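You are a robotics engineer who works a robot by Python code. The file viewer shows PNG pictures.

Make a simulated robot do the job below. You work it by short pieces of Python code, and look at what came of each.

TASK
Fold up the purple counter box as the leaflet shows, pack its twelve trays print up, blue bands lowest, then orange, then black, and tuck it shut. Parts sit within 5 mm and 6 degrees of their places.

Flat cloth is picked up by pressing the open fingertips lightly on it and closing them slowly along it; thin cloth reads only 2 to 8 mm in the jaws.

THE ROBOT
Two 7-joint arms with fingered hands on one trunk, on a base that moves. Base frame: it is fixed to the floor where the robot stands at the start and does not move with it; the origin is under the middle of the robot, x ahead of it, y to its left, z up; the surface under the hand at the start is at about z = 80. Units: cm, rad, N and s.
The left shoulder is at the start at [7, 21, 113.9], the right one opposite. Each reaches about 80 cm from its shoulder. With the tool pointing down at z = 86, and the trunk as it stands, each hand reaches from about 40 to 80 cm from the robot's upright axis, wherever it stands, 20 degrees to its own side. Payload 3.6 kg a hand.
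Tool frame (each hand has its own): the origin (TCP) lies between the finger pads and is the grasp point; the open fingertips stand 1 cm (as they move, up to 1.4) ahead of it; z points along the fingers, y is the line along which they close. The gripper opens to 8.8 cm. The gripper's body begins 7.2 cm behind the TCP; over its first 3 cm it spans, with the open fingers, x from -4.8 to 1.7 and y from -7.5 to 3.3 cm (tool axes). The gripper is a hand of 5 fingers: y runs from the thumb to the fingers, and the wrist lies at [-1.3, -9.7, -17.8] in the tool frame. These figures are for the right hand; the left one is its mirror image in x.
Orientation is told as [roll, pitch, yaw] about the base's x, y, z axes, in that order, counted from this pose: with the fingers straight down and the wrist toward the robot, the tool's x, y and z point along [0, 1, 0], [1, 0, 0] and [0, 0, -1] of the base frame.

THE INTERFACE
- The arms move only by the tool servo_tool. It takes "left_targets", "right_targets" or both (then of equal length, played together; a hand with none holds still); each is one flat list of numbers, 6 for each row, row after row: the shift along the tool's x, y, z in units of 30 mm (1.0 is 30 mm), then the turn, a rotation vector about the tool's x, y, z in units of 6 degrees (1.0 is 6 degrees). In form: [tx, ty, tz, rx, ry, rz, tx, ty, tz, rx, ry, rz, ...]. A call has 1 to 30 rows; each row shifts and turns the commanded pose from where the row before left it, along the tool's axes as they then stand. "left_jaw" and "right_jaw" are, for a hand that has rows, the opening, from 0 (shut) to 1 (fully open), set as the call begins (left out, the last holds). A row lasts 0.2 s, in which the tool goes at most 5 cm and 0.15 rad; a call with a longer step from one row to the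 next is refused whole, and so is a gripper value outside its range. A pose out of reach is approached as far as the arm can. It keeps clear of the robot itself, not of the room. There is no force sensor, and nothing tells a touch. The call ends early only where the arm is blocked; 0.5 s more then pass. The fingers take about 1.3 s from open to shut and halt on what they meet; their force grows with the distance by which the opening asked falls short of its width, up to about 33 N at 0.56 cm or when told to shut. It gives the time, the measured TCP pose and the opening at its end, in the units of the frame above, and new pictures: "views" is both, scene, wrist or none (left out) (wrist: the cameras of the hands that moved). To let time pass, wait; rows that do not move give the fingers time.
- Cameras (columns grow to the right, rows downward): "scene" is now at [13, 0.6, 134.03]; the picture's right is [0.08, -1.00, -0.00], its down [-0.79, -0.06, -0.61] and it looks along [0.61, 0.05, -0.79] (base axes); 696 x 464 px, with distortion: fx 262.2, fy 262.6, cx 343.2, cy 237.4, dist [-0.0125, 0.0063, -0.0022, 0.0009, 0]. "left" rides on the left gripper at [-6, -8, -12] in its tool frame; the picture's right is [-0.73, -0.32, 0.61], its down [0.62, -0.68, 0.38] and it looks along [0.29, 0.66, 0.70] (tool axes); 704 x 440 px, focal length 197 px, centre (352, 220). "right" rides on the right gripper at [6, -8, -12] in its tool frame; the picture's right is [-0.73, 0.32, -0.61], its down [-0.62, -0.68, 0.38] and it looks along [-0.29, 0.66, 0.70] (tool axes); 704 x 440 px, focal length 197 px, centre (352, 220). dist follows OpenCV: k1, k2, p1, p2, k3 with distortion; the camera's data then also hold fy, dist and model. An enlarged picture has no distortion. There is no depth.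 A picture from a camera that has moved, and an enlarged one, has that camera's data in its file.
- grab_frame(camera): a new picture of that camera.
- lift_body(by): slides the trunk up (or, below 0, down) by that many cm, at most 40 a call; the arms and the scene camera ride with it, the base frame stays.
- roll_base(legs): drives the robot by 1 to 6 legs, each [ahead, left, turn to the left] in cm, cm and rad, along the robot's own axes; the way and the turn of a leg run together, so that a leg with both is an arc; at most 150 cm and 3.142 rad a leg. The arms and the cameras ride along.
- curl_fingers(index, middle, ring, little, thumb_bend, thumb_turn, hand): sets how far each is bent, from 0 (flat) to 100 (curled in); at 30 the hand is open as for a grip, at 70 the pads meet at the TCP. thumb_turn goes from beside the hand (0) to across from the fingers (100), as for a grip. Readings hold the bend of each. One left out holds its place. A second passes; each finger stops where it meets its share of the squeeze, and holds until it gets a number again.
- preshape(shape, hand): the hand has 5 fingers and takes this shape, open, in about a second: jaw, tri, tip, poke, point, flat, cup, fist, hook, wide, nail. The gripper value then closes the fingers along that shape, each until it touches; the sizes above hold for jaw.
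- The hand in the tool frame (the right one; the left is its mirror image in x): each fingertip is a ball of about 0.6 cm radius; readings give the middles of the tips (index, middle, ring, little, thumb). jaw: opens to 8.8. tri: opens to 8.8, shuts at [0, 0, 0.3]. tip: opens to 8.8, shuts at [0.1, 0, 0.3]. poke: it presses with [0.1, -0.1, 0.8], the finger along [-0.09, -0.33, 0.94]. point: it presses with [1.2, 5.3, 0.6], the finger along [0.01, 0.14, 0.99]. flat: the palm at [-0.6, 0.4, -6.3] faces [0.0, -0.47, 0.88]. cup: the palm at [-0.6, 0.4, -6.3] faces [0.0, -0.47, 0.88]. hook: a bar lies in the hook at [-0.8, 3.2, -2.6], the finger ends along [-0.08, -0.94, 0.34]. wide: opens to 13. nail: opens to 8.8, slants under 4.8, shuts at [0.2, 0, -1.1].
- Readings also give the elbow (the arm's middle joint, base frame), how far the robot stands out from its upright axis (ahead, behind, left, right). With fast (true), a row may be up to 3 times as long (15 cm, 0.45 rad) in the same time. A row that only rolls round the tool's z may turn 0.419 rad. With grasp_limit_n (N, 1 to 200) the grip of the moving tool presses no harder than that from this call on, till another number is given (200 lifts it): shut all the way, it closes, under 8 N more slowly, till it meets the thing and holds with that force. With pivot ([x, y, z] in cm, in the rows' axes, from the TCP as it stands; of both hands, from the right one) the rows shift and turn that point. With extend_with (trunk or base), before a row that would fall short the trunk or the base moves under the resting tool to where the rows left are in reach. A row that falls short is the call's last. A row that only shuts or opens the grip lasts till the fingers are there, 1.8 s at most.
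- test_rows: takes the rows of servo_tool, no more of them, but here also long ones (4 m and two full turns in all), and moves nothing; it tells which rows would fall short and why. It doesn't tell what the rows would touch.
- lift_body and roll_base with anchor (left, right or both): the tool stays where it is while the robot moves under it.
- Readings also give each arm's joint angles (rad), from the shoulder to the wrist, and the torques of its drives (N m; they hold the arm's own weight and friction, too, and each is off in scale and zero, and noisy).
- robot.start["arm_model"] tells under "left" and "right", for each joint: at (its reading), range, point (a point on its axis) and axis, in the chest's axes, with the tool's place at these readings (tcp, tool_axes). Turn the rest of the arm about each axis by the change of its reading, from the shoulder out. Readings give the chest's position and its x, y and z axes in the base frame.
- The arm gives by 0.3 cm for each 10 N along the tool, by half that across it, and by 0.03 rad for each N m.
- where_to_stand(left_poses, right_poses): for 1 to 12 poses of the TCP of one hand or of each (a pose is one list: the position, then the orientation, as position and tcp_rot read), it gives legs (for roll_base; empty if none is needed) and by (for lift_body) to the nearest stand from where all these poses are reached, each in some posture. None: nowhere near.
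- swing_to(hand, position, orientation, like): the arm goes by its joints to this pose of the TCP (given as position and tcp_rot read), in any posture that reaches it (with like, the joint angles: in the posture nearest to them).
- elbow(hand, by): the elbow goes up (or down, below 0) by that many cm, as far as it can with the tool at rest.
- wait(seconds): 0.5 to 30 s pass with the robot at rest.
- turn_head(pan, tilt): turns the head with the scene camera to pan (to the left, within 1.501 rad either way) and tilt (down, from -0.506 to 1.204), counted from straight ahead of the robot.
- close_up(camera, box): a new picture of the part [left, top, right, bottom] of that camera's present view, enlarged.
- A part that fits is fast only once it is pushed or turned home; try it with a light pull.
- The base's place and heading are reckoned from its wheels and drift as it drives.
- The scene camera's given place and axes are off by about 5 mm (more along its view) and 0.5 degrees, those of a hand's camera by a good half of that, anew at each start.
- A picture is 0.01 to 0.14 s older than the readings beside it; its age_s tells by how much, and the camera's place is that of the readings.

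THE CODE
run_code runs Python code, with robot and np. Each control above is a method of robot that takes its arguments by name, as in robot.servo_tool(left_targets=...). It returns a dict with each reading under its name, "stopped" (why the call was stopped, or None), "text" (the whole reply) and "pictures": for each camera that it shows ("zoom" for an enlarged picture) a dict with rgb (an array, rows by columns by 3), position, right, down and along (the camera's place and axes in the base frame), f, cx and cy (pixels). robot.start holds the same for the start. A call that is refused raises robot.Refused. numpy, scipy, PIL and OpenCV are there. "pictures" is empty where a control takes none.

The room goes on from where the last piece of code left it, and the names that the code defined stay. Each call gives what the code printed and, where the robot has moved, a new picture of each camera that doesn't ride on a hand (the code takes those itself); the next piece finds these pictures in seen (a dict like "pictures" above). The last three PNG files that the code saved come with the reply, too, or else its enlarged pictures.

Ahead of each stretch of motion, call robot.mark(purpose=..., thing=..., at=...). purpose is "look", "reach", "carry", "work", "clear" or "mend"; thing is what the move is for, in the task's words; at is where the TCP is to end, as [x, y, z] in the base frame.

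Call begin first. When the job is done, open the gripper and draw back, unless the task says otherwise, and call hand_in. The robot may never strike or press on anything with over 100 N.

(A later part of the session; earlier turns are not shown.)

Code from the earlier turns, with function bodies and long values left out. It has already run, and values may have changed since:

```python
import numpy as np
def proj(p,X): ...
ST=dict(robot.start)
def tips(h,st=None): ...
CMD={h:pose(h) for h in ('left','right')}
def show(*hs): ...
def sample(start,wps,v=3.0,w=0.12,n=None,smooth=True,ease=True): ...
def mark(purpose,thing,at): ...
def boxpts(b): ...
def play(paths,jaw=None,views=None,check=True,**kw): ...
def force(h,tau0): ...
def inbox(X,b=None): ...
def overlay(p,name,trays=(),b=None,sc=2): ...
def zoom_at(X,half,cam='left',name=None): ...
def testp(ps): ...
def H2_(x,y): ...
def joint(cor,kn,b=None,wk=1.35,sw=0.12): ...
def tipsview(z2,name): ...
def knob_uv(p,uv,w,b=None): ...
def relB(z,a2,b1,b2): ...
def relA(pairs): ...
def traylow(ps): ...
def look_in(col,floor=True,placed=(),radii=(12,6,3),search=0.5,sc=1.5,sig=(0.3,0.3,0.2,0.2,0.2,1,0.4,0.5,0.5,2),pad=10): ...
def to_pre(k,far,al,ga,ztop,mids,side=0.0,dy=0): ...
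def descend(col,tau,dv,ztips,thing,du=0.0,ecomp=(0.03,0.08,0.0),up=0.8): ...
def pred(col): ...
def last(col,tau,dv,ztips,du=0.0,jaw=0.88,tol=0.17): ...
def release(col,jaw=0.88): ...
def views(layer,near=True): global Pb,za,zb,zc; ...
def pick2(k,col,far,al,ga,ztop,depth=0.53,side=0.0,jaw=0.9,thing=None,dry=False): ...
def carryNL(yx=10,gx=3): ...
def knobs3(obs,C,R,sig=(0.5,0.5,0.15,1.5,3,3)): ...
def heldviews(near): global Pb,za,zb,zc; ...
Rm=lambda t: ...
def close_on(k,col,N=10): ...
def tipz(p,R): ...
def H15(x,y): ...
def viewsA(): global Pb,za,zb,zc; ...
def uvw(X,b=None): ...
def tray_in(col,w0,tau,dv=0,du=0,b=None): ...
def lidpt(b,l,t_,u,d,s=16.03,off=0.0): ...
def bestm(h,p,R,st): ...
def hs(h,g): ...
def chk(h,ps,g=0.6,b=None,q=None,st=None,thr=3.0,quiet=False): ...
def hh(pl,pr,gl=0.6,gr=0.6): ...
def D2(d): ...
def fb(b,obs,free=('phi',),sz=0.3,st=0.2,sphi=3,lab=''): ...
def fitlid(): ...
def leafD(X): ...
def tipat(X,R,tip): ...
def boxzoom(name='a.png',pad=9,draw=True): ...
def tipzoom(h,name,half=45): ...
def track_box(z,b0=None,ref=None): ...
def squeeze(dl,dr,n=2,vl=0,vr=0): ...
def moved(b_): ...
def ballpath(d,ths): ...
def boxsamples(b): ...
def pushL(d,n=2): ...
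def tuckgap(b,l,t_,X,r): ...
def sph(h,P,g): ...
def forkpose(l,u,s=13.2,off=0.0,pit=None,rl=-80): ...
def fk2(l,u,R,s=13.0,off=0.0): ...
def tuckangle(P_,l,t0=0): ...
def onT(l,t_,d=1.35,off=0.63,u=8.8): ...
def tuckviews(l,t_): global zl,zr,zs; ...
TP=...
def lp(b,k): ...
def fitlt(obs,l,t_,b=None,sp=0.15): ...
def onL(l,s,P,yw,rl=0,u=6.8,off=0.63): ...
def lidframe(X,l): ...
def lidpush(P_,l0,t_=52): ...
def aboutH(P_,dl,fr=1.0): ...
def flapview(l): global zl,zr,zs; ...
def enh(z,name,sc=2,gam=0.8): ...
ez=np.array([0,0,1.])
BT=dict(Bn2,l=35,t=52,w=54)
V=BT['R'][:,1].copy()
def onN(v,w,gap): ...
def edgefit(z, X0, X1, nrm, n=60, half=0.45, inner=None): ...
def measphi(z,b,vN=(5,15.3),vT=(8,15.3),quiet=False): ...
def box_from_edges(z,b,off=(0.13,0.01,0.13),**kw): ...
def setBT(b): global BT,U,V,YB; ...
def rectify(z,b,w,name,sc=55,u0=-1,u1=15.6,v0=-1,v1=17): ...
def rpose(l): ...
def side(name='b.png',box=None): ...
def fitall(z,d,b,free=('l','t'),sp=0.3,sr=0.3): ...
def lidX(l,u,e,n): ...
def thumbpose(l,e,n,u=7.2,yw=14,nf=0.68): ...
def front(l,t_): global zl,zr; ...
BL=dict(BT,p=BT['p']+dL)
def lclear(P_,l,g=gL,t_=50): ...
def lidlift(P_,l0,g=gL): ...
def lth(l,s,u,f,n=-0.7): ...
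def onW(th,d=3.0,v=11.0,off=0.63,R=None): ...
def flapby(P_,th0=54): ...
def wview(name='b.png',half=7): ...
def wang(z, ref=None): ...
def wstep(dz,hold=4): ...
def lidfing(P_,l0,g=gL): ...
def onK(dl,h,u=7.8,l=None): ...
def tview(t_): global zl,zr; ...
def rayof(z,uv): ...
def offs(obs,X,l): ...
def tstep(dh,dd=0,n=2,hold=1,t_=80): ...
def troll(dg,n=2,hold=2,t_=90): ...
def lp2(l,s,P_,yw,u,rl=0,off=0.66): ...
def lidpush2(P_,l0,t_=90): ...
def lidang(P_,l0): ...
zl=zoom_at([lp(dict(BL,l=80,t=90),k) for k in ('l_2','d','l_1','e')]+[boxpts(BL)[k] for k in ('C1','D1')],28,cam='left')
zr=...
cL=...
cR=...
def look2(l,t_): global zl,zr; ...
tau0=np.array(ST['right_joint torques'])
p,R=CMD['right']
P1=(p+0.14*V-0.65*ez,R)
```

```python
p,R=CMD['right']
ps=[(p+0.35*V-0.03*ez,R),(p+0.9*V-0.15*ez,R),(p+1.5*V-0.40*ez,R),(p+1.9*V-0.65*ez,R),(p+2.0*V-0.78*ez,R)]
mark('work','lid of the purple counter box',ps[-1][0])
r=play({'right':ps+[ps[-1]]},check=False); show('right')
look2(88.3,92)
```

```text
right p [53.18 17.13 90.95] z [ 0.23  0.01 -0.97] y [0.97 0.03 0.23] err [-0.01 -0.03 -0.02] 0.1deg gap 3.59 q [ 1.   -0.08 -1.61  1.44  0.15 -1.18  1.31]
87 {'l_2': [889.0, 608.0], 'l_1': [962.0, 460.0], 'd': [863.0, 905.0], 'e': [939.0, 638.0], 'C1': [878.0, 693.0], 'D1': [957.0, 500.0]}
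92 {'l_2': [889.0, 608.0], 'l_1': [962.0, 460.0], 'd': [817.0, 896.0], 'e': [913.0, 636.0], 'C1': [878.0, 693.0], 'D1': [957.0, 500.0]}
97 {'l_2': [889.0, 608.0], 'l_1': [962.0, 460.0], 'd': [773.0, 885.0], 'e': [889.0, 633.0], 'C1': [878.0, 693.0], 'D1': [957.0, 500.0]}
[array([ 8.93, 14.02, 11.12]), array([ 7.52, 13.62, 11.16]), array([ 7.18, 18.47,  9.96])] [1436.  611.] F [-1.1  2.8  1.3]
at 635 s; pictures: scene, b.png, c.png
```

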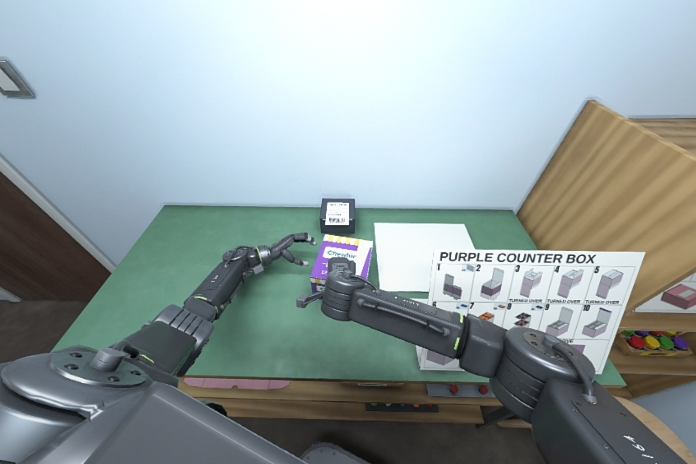

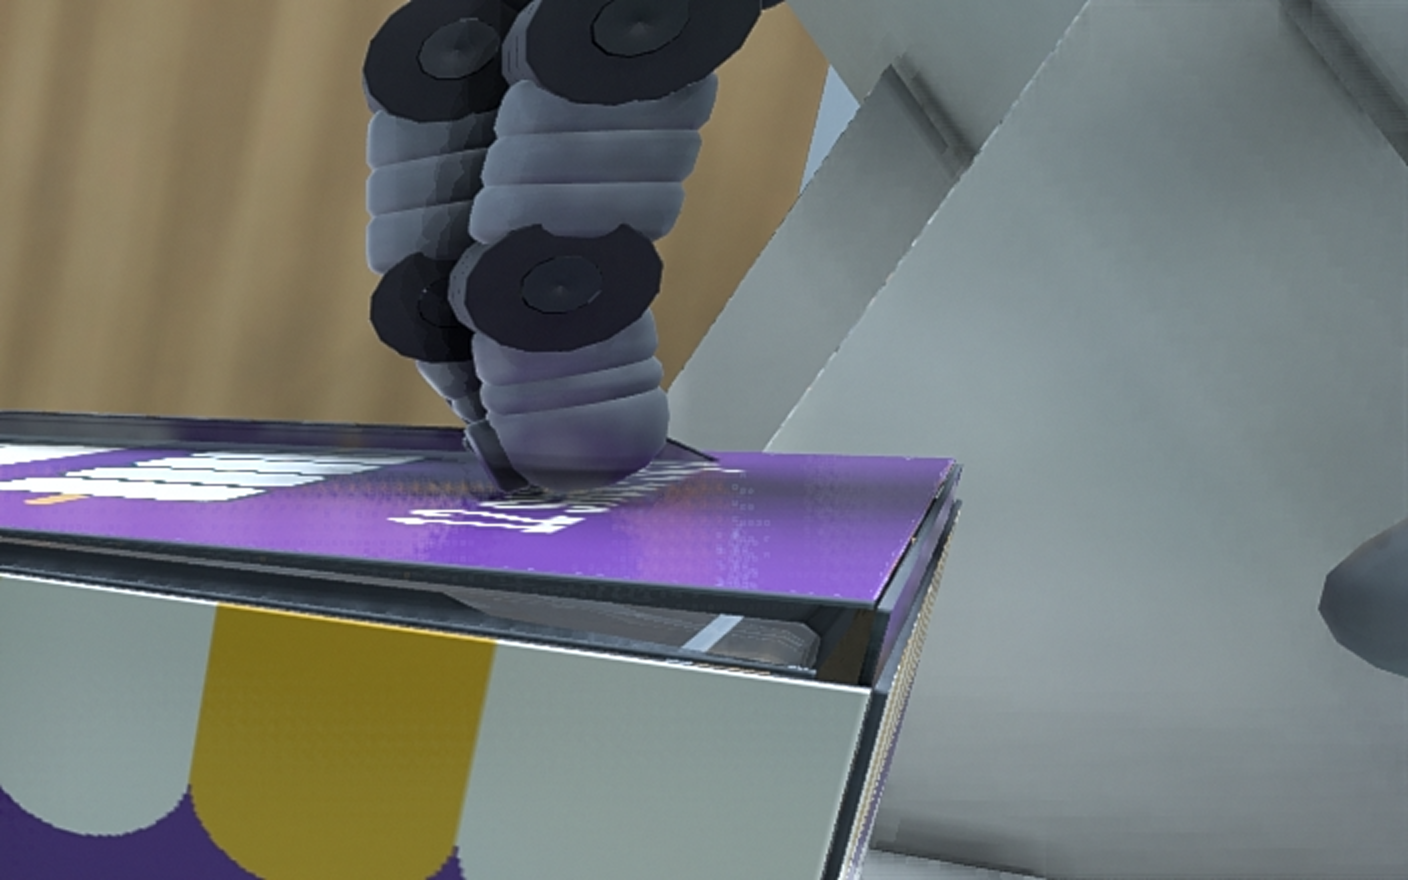

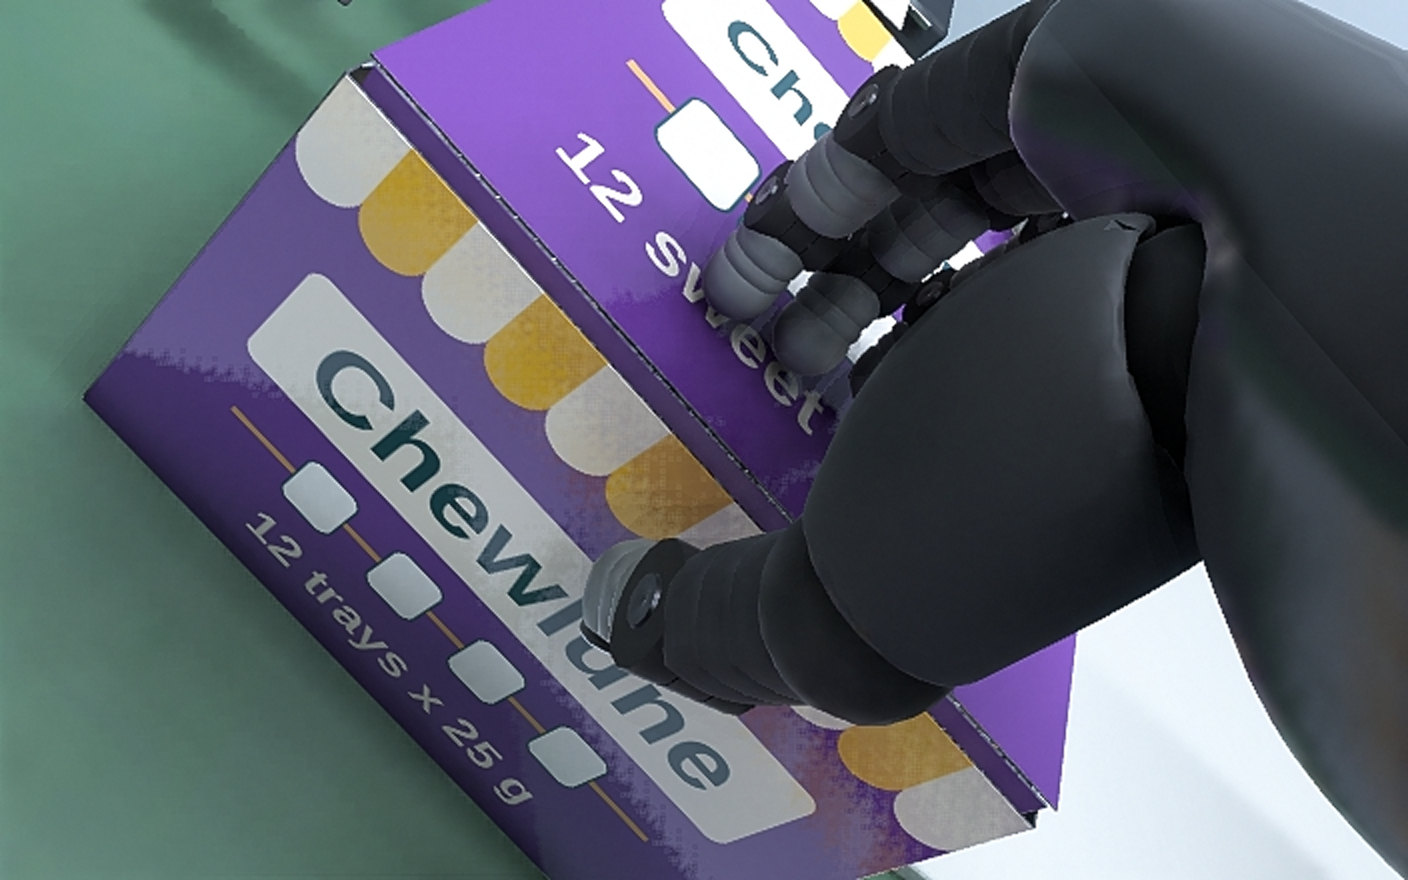

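```python
tau0=np.array(ST['right_joint torques'])
p,R=CMD['right']
ps=[(p+0.1*V-0.3*ez,R),(p+0.15*V-0.5*ez,R),(p+0.15*V-0.62*ez,R)]
r=play({'right':ps+[ps[-1]]},check=False); show('right')
look2(90,92)
```

```text
right p [53.03 17.16 90.38] z [ 0.23  0.01 -0.97] y [0.97 0.03 0.23] err [-0.01 -0.03  0.03] 0.2deg gap 3.58 q [ 0.98 -0.09 -1.62  1.43  0.14 -1.18  1.32]
87 {'l_2': [864.0, 691.0], 'l_1': [951.0, 500.0], 'd': [826.0, 973.0], 'e': [919.0, 677.0], 'C1': [872.0, 694.0], 'D1': [955.0, 500.0]}
92 {'l_2': [864.0, 691.0], 'l_1': [951.0, 500.0], 'd': [782.0, 962.0], 'e': [893.0, 674.0], 'C1': [872.0, 694.0], 'D1': [955.0, 500.0]}
97 {'l_2': [864.0, 691.0], 'l_1': [951.0, 500.0], 'd': [739.0, 950.0], 'e': [869.0, 670.0], 'C1': [872.0, 694.0], 'D1': [955.0, 500.0]}
[array([ 8.92, 14.17, 10.55]), array([ 7.52, 13.77, 10.59]), array([ 7.18, 18.62,  9.39])] [1447.  689.] F [ 1.5 -0.7 -1.8]
at 636 s; pictures: scene, b.png, c.png
```

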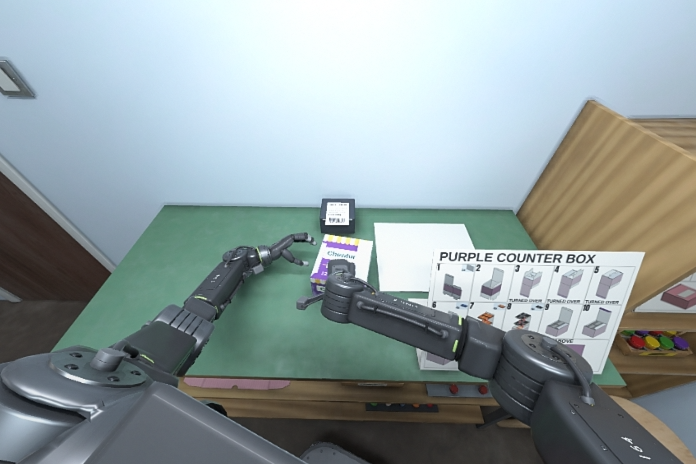

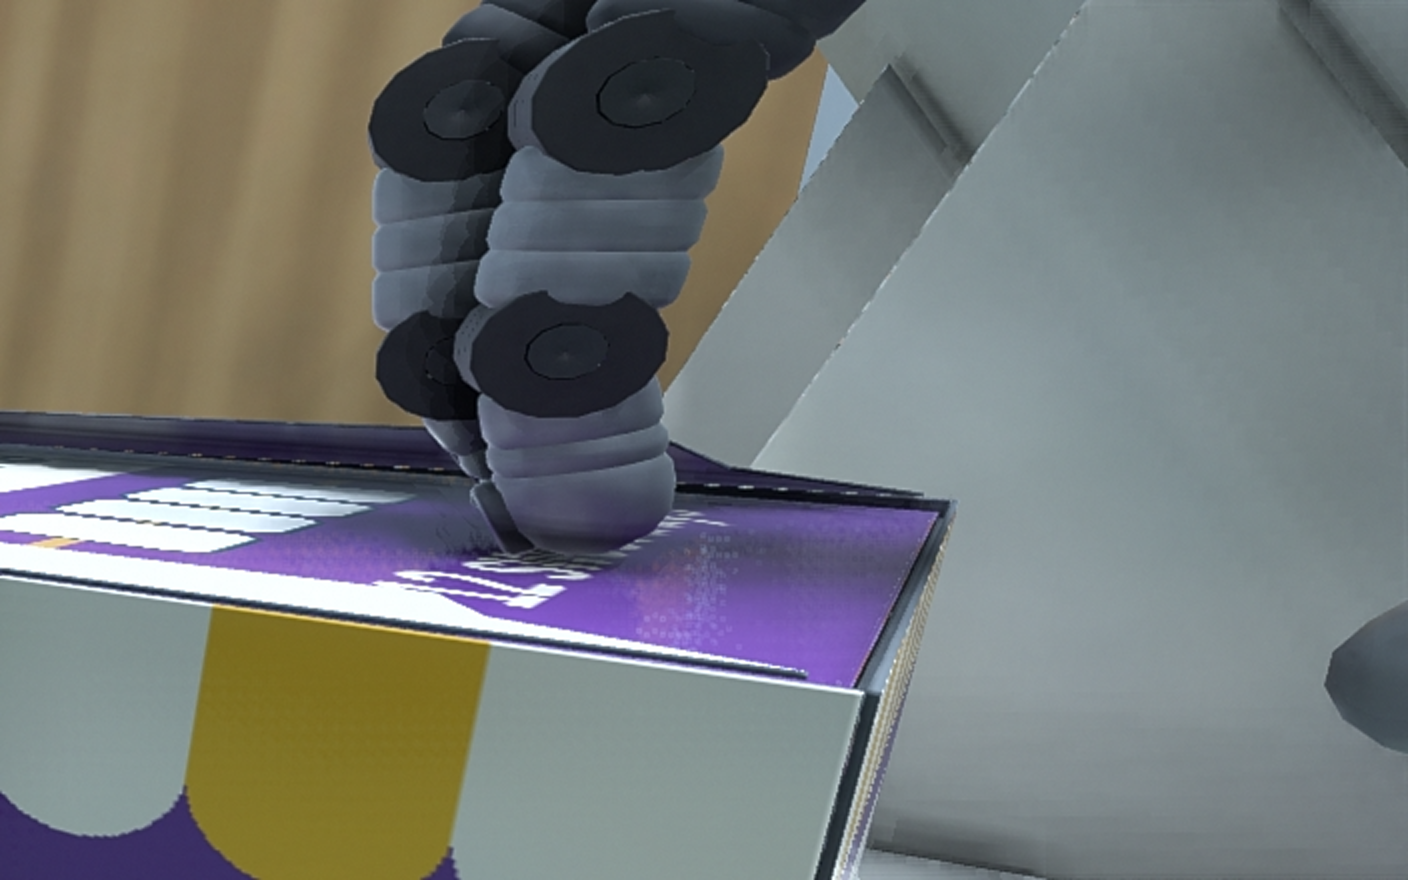

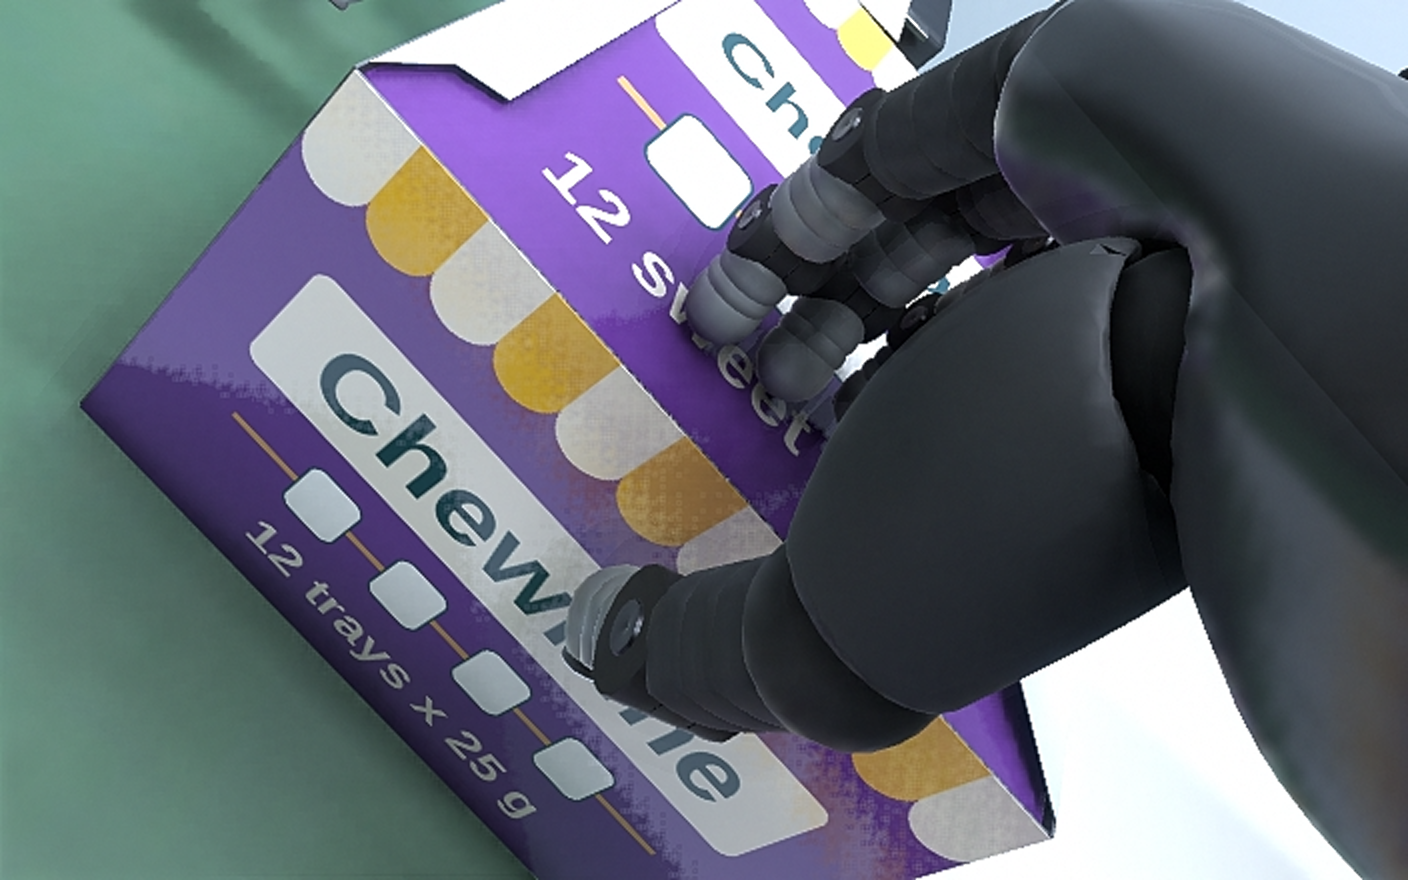

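```python
p,R=CMD['right']; PH=(p.copy(),R)
ps=[(p+0.3*ez,R),(p+0.6*ez,R),(p+0.75*ez,R)]
mark('clear','lid of the purple counter box',ps[-1][0])
r=play({'right':ps+[ps[-1]]},check=False); show('right')
look2(90,92)
```

```text
right p [52.94 17.13 91.04] z [ 0.23  0.01 -0.97] y [0.97 0.03 0.23] err [-0.1  -0.06 -0.06] 0.1deg gap 3.54 q [ 0.99 -0.08 -1.61  1.45  0.15 -1.19  1.31]
87 {'l_2': [867.0, 690.0], 'l_1': [952.0, 500.0], 'd': [828.0, 972.0], 'e': [919.0, 677.0], 'C1': [875.0, 693.0], 'D1': [956.0, 500.0]}
92 {'l_2': [867.0, 690.0], 'l_1': [952.0, 500.0], 'd': [784.0, 961.0], 'e': [894.0, 674.0], 'C1': [875.0, 693.0], 'D1': [956.0, 500.0]}
97 {'l_2': [867.0, 690.0], 'l_1': [952.0, 500.0], 'd': [741.0, 949.0], 'e': [870.0, 670.0], 'C1': [875.0, 693.0], 'D1': [956.0, 500.0]}
[array([ 8.88, 14.25, 11.21]), array([ 7.42, 13.86, 11.2 ]), array([ 7.13, 18.7 , 10.05])] [1501.  603.] F [ 0.1 -0.4  0.6]
at 637 s; pictures: scene, b.png, c.png
```

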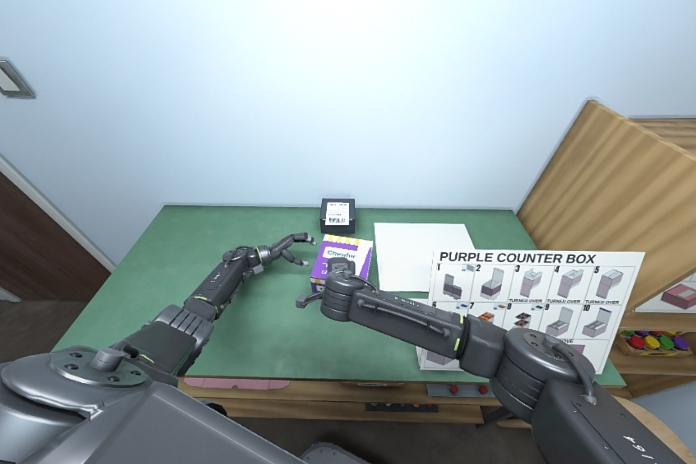

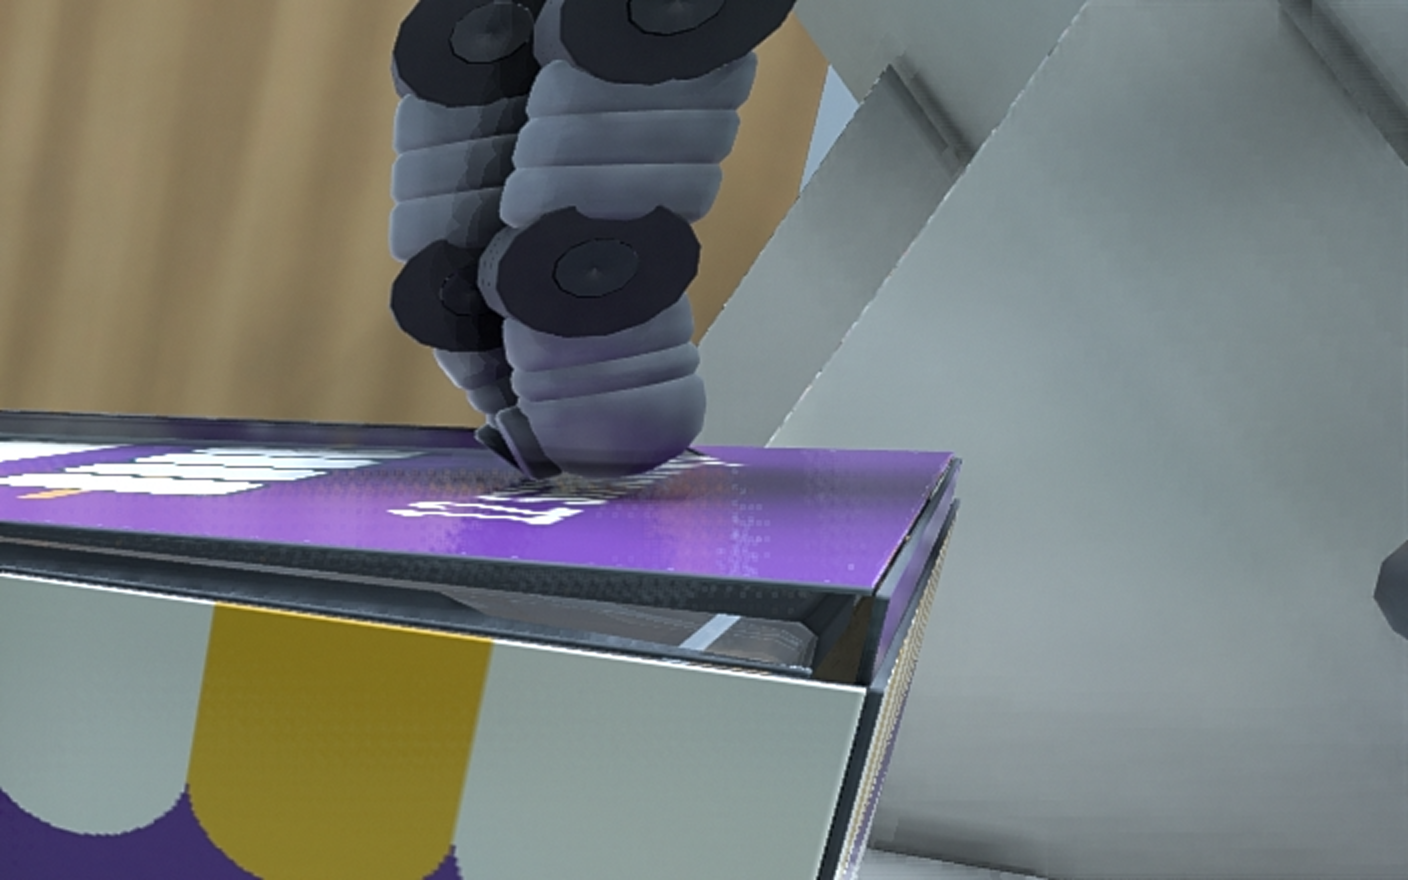

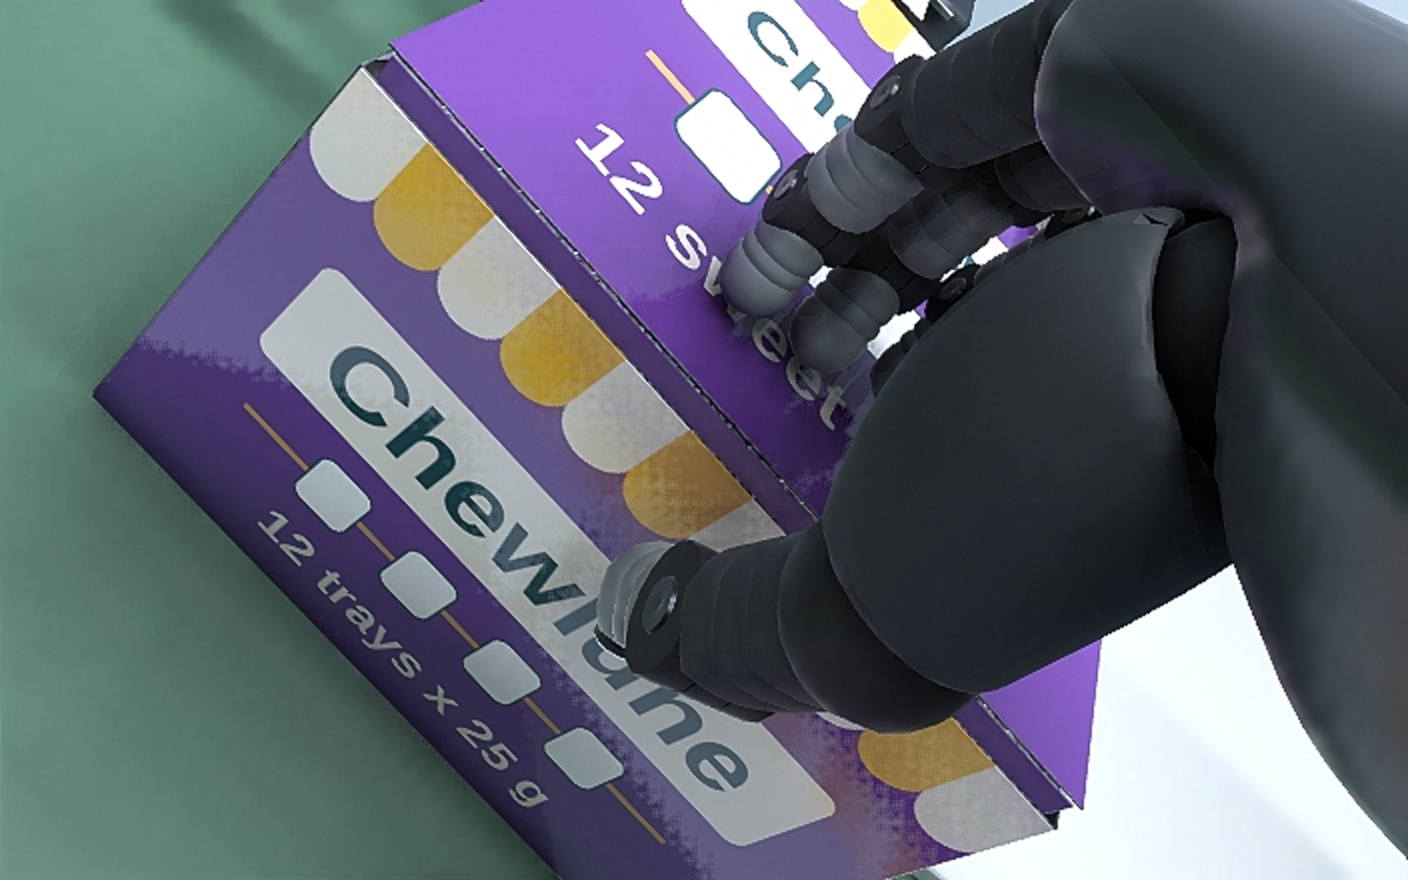

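```python
tau0=np.array(ST['right_joint torques'])
p,R=CMD['right']; pH=PH[0]+0.6*V
ps=[(p+0.3*V-0.15*ez,R),(pH+0.3*ez,R),(pH,R),(pH-0.15*ez,R),(pH-0.3*ez,R)]
mark('work','lid of the purple counter box',ps[-1][0])
r=play({'right':ps+[ps[-1]]*2},check=False); show('right')
look2(90,92)
```

```text
right p [52.3  17.22 90.22] z [ 0.24  0.01 -0.97] y [0.97 0.03 0.24] err [-0.16 -0.1   0.17] 0.3deg gap 3.6 q [ 0.97 -0.08 -1.62  1.45  0.12 -1.19  1.32]
87 {'l_2': [858.0, 693.0], 'l_1': [948.0, 501.0], 'd': [821.0, 974.0], 'e': [916.0, 678.0], 'C1': [866.0, 696.0], 'D1': [952.0, 501.0]}
92 {'l_2': [858.0, 693.0], 'l_1': [948.0, 501.0], 'd': [777.0, 963.0], 'e': [891.0, 675.0], 'C1': [866.0, 696.0], 'D1': [952.0, 501.0]}
97 {'l_2': [858.0, 693.0], 'l_1': [948.0, 501.0], 'd': [735.0, 951.0], 'e': [866.0, 671.0], 'C1': [866.0, 696.0], 'D1': [952.0, 501.0]}
[array([ 8.83, 14.89, 10.4 ]), array([ 7.42, 14.46, 10.45]), array([ 7.09, 19.34,  9.23])] [1641.  732.] F [ 0.5  1.5 -5.9]
at 639 s; pictures: scene, b.png, c.png
```

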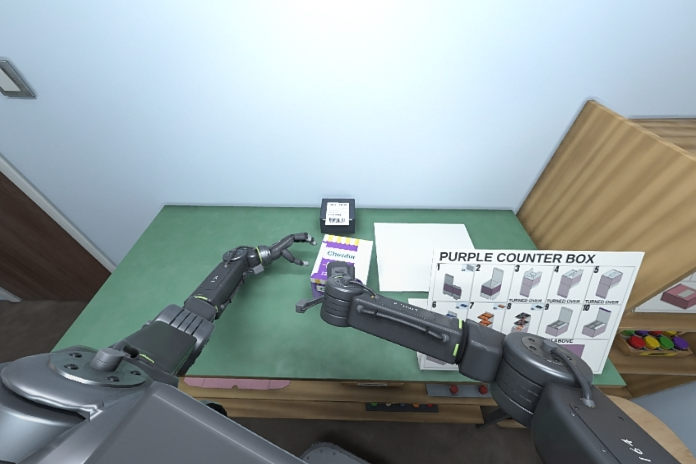

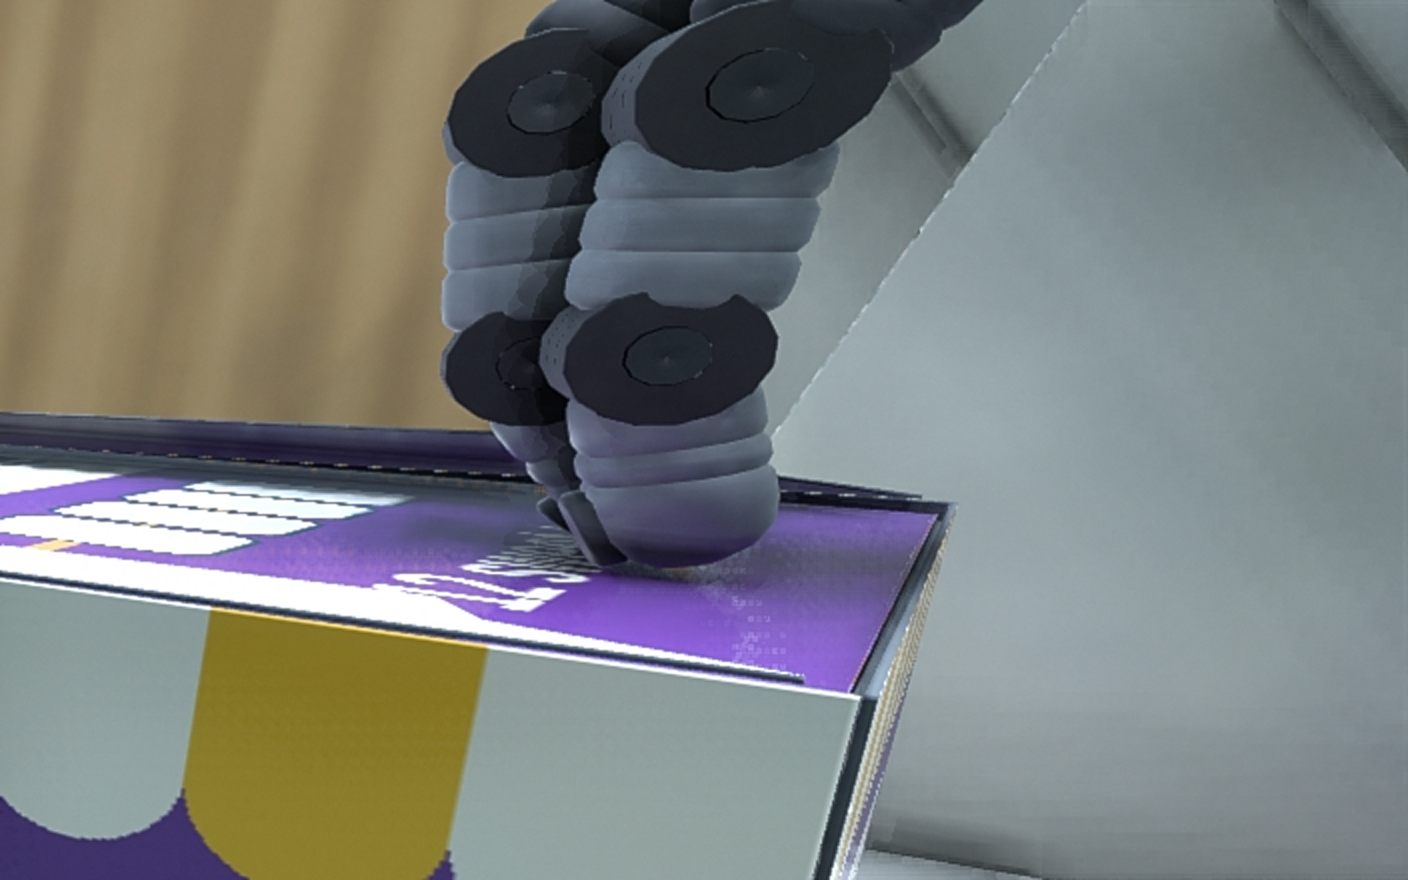

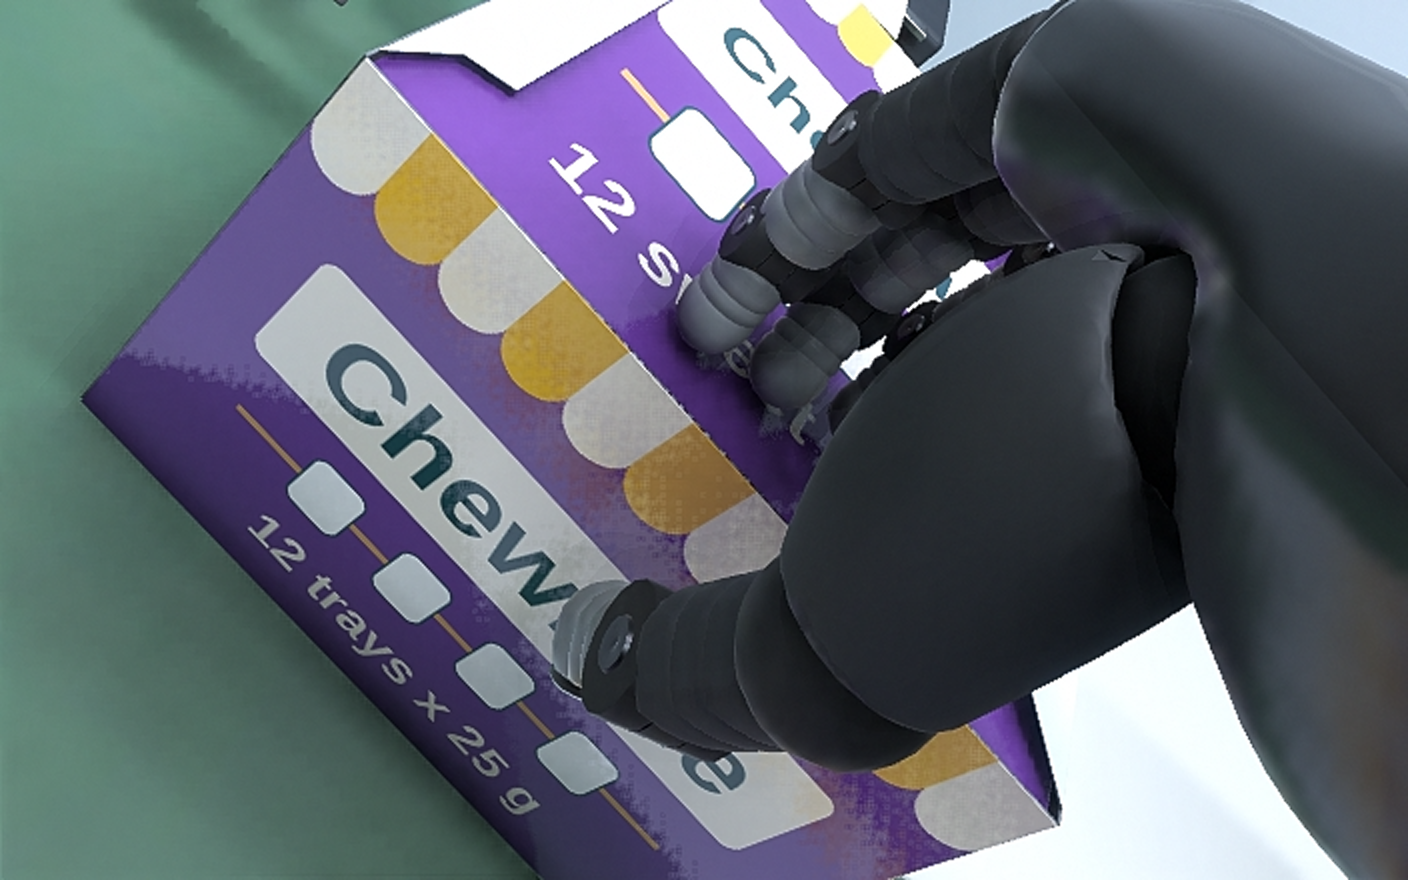

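```python
p,R=CMD['right']; P1=(p-0.22*ez,R)
r=play({'right':[(p-0.12*ez,R)]+[P1]*7},check=False); print('F',(force('right',tau0)@BT['R']).round(1)); show('right')
z1=zoom_at([lp(dict(BL,l=80,t=90),k) for k in ('l_2','d','l_1','e')]+[boxpts(BL)[k] for k in ('C1','D1')],28,cam='left'); overlay(z1,'a.png',[],None,sc=2)
ps=[(p+0.1*ez,R),(p+0.5*ez,R),(p+0.8*ez,R),(p+0.95*ez,R)]
mark('clear','lid of the purple counter box',ps[-1][0])
r=play({'right':ps+[ps[-1]]},check=False); show('right')
look2(90,92)
```

```text
F [  0.4   2.2 -10.8]
right p [52.31 17.23 90.22] z [ 0.24  0.   -0.97] y [0.97 0.03 0.24] err [-0.15 -0.09  0.39] 0.7deg gap 3.5 q [ 0.97 -0.08 -1.62  1.45  0.11 -1.19  1.33]
right p [52.44 17.33 90.89] z [ 0.23  0.01 -0.97] y [0.97 0.03 0.23] err [-0.02  0.01 -0.11] 0.1deg gap 3.51 q [ 0.98 -0.07 -1.6   1.47  0.14 -1.21  1.31]
87 {'l_2': [834.0, 691.0], 'l_1': [935.0, 503.0], 'd': [798.0, 973.0], 'e': [902.0, 680.0], 'C1': [842.0, 694.0], 'D1': [940.0, 503.0]}
92 {'l_2': [834.0, 691.0], 'l_1': [935.0, 503.0], 'd': [754.0, 962.0], 'e': [877.0, 677.0], 'C1': [842.0, 694.0], 'D1': [940.0, 503.0]}
97 {'l_2': [834.0, 691.0], 'l_1': [935.0, 503.0], 'd': [712.0, 950.0], 'e': [853.0, 673.0], 'C1': [842.0, 694.0], 'D1': [940.0, 503.0]}
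[array([ 8.91, 14.76, 11.08]), array([ 7.57, 14.44, 11.1 ]), array([ 7.23, 19.23,  9.91])] [1627.  640.] F [-0.4  0.3  0.3]
at 642 s; pictures: scene, a.png, b.png, c.png
```

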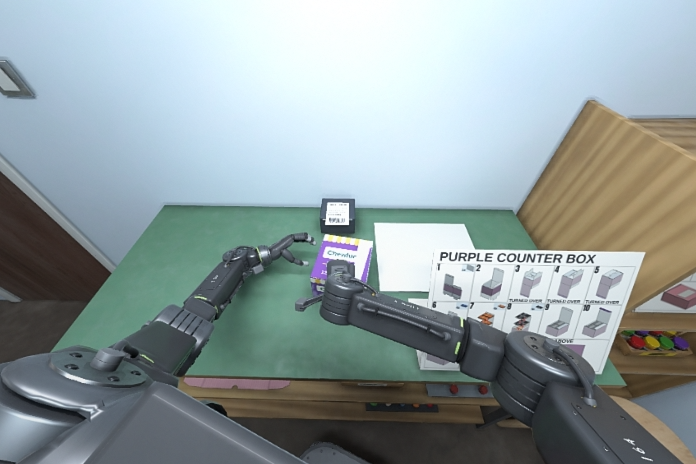

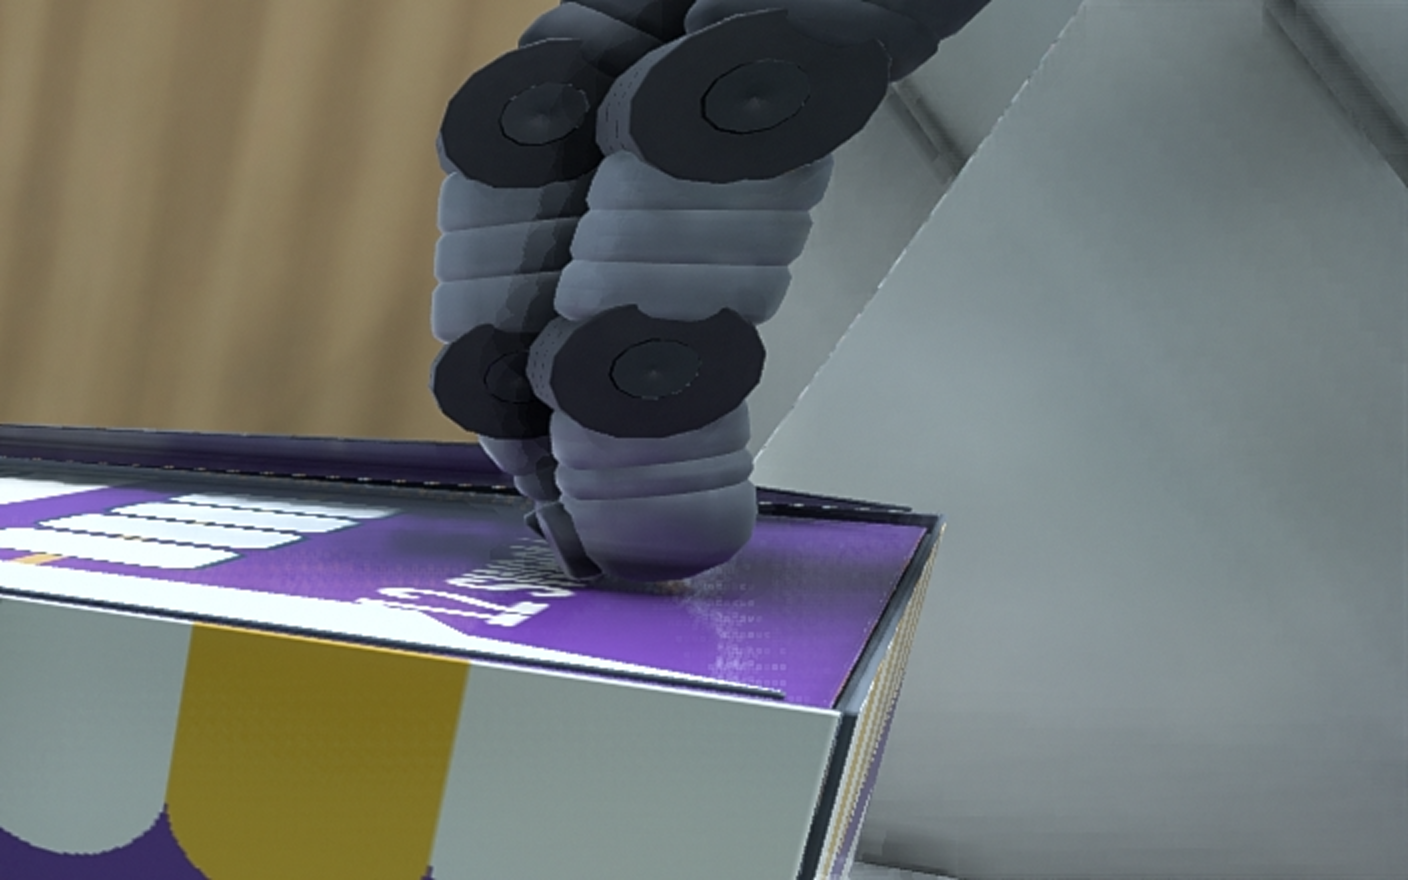

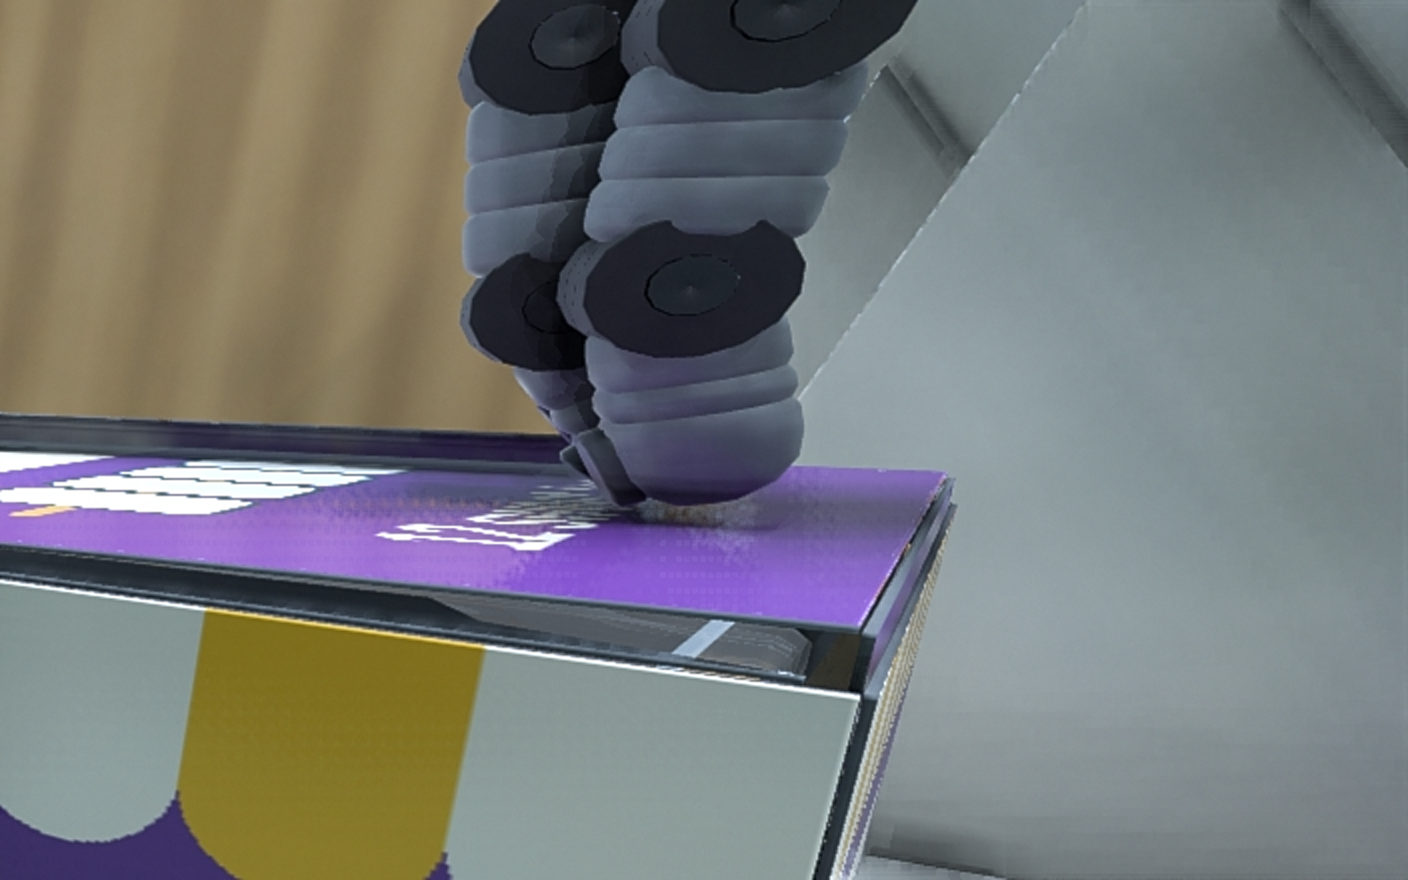

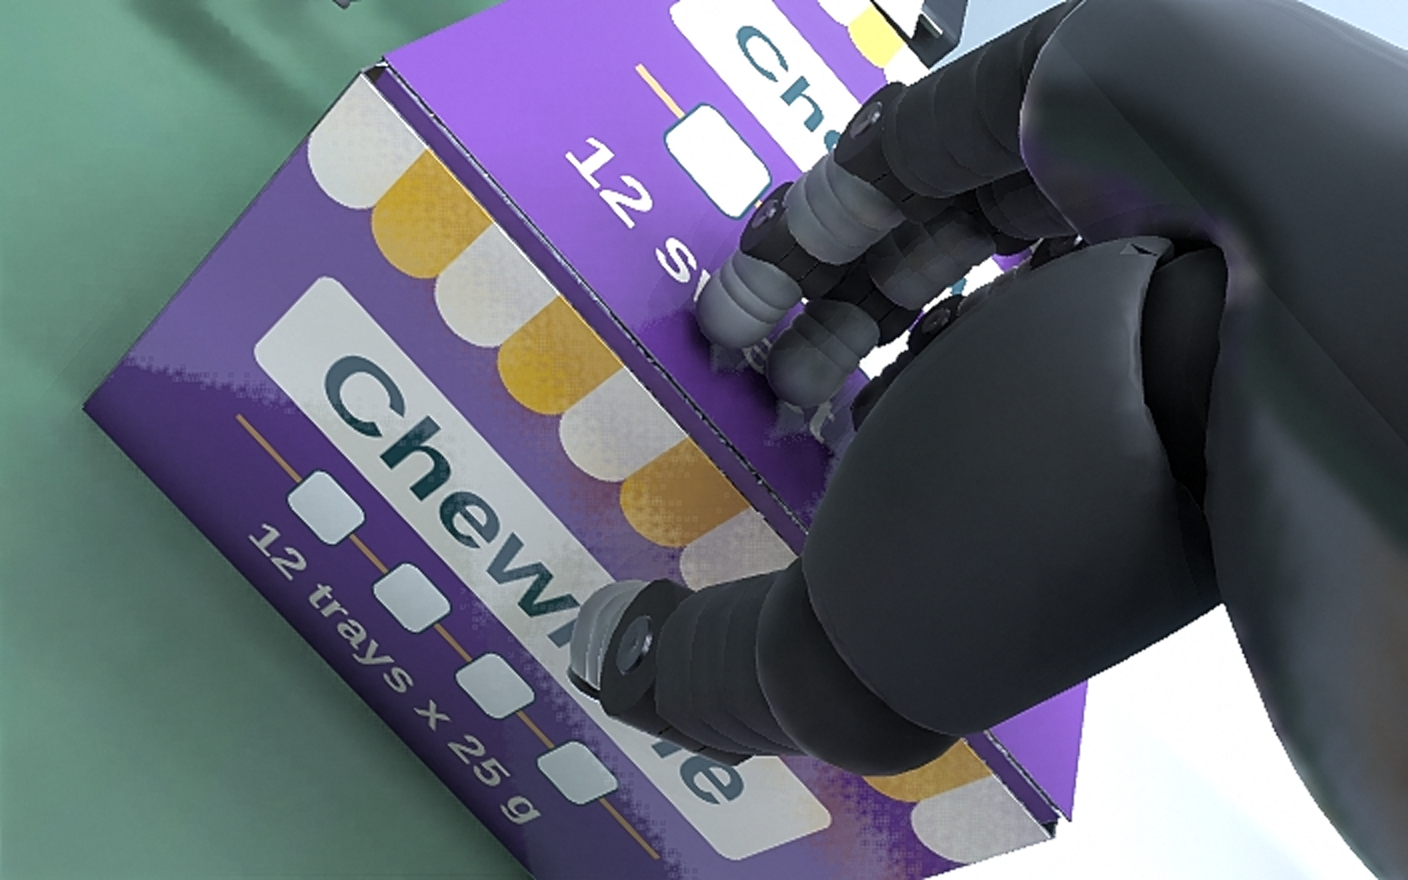

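```python
p,R=CMD['right']
ps=[(p+0.25*ez,R),(p+0.55*ez,R),(p+0.85*ez,R)]
r=play({'right':ps+[ps[-1]]*2},check=False); show('right')
look2(85.5,92)
```

```text
right p [52.46 17.38 91.71] z [ 0.23  0.01 -0.97] y [0.97 0.03 0.23] err [ 0.    0.06 -0.14] 0.1deg gap 3.58 q [ 0.99 -0.07 -1.59  1.49  0.15 -1.23  1.3 ]
87 {'l_2': [879.0, 470.0], 'l_1': [957.0, 398.0], 'd': [879.0, 789.0], 'e': [948.0, 576.0], 'C1': [845.0, 696.0], 'D1': [941.0, 504.0]}
92 {'l_2': [879.0, 470.0], 'l_1': [957.0, 398.0], 'd': [832.0, 784.0], 'e': [922.0, 575.0], 'C1': [845.0, 696.0], 'D1': [941.0, 504.0]}
97 {'l_2': [879.0, 470.0], 'l_1': [957.0, 398.0], 'd': [786.0, 776.0], 'e': [896.0, 573.0], 'C1': [845.0, 696.0], 'D1': [941.0, 504.0]}
[array([ 8.96, 14.75, 11.9 ]), array([ 7.62, 14.43, 11.92]), array([ 7.28, 19.23, 10.73])] [1674.  526.] F [-0.1  1.   0.8]
at 643 s; pictures: scene, b.png, c.png
```

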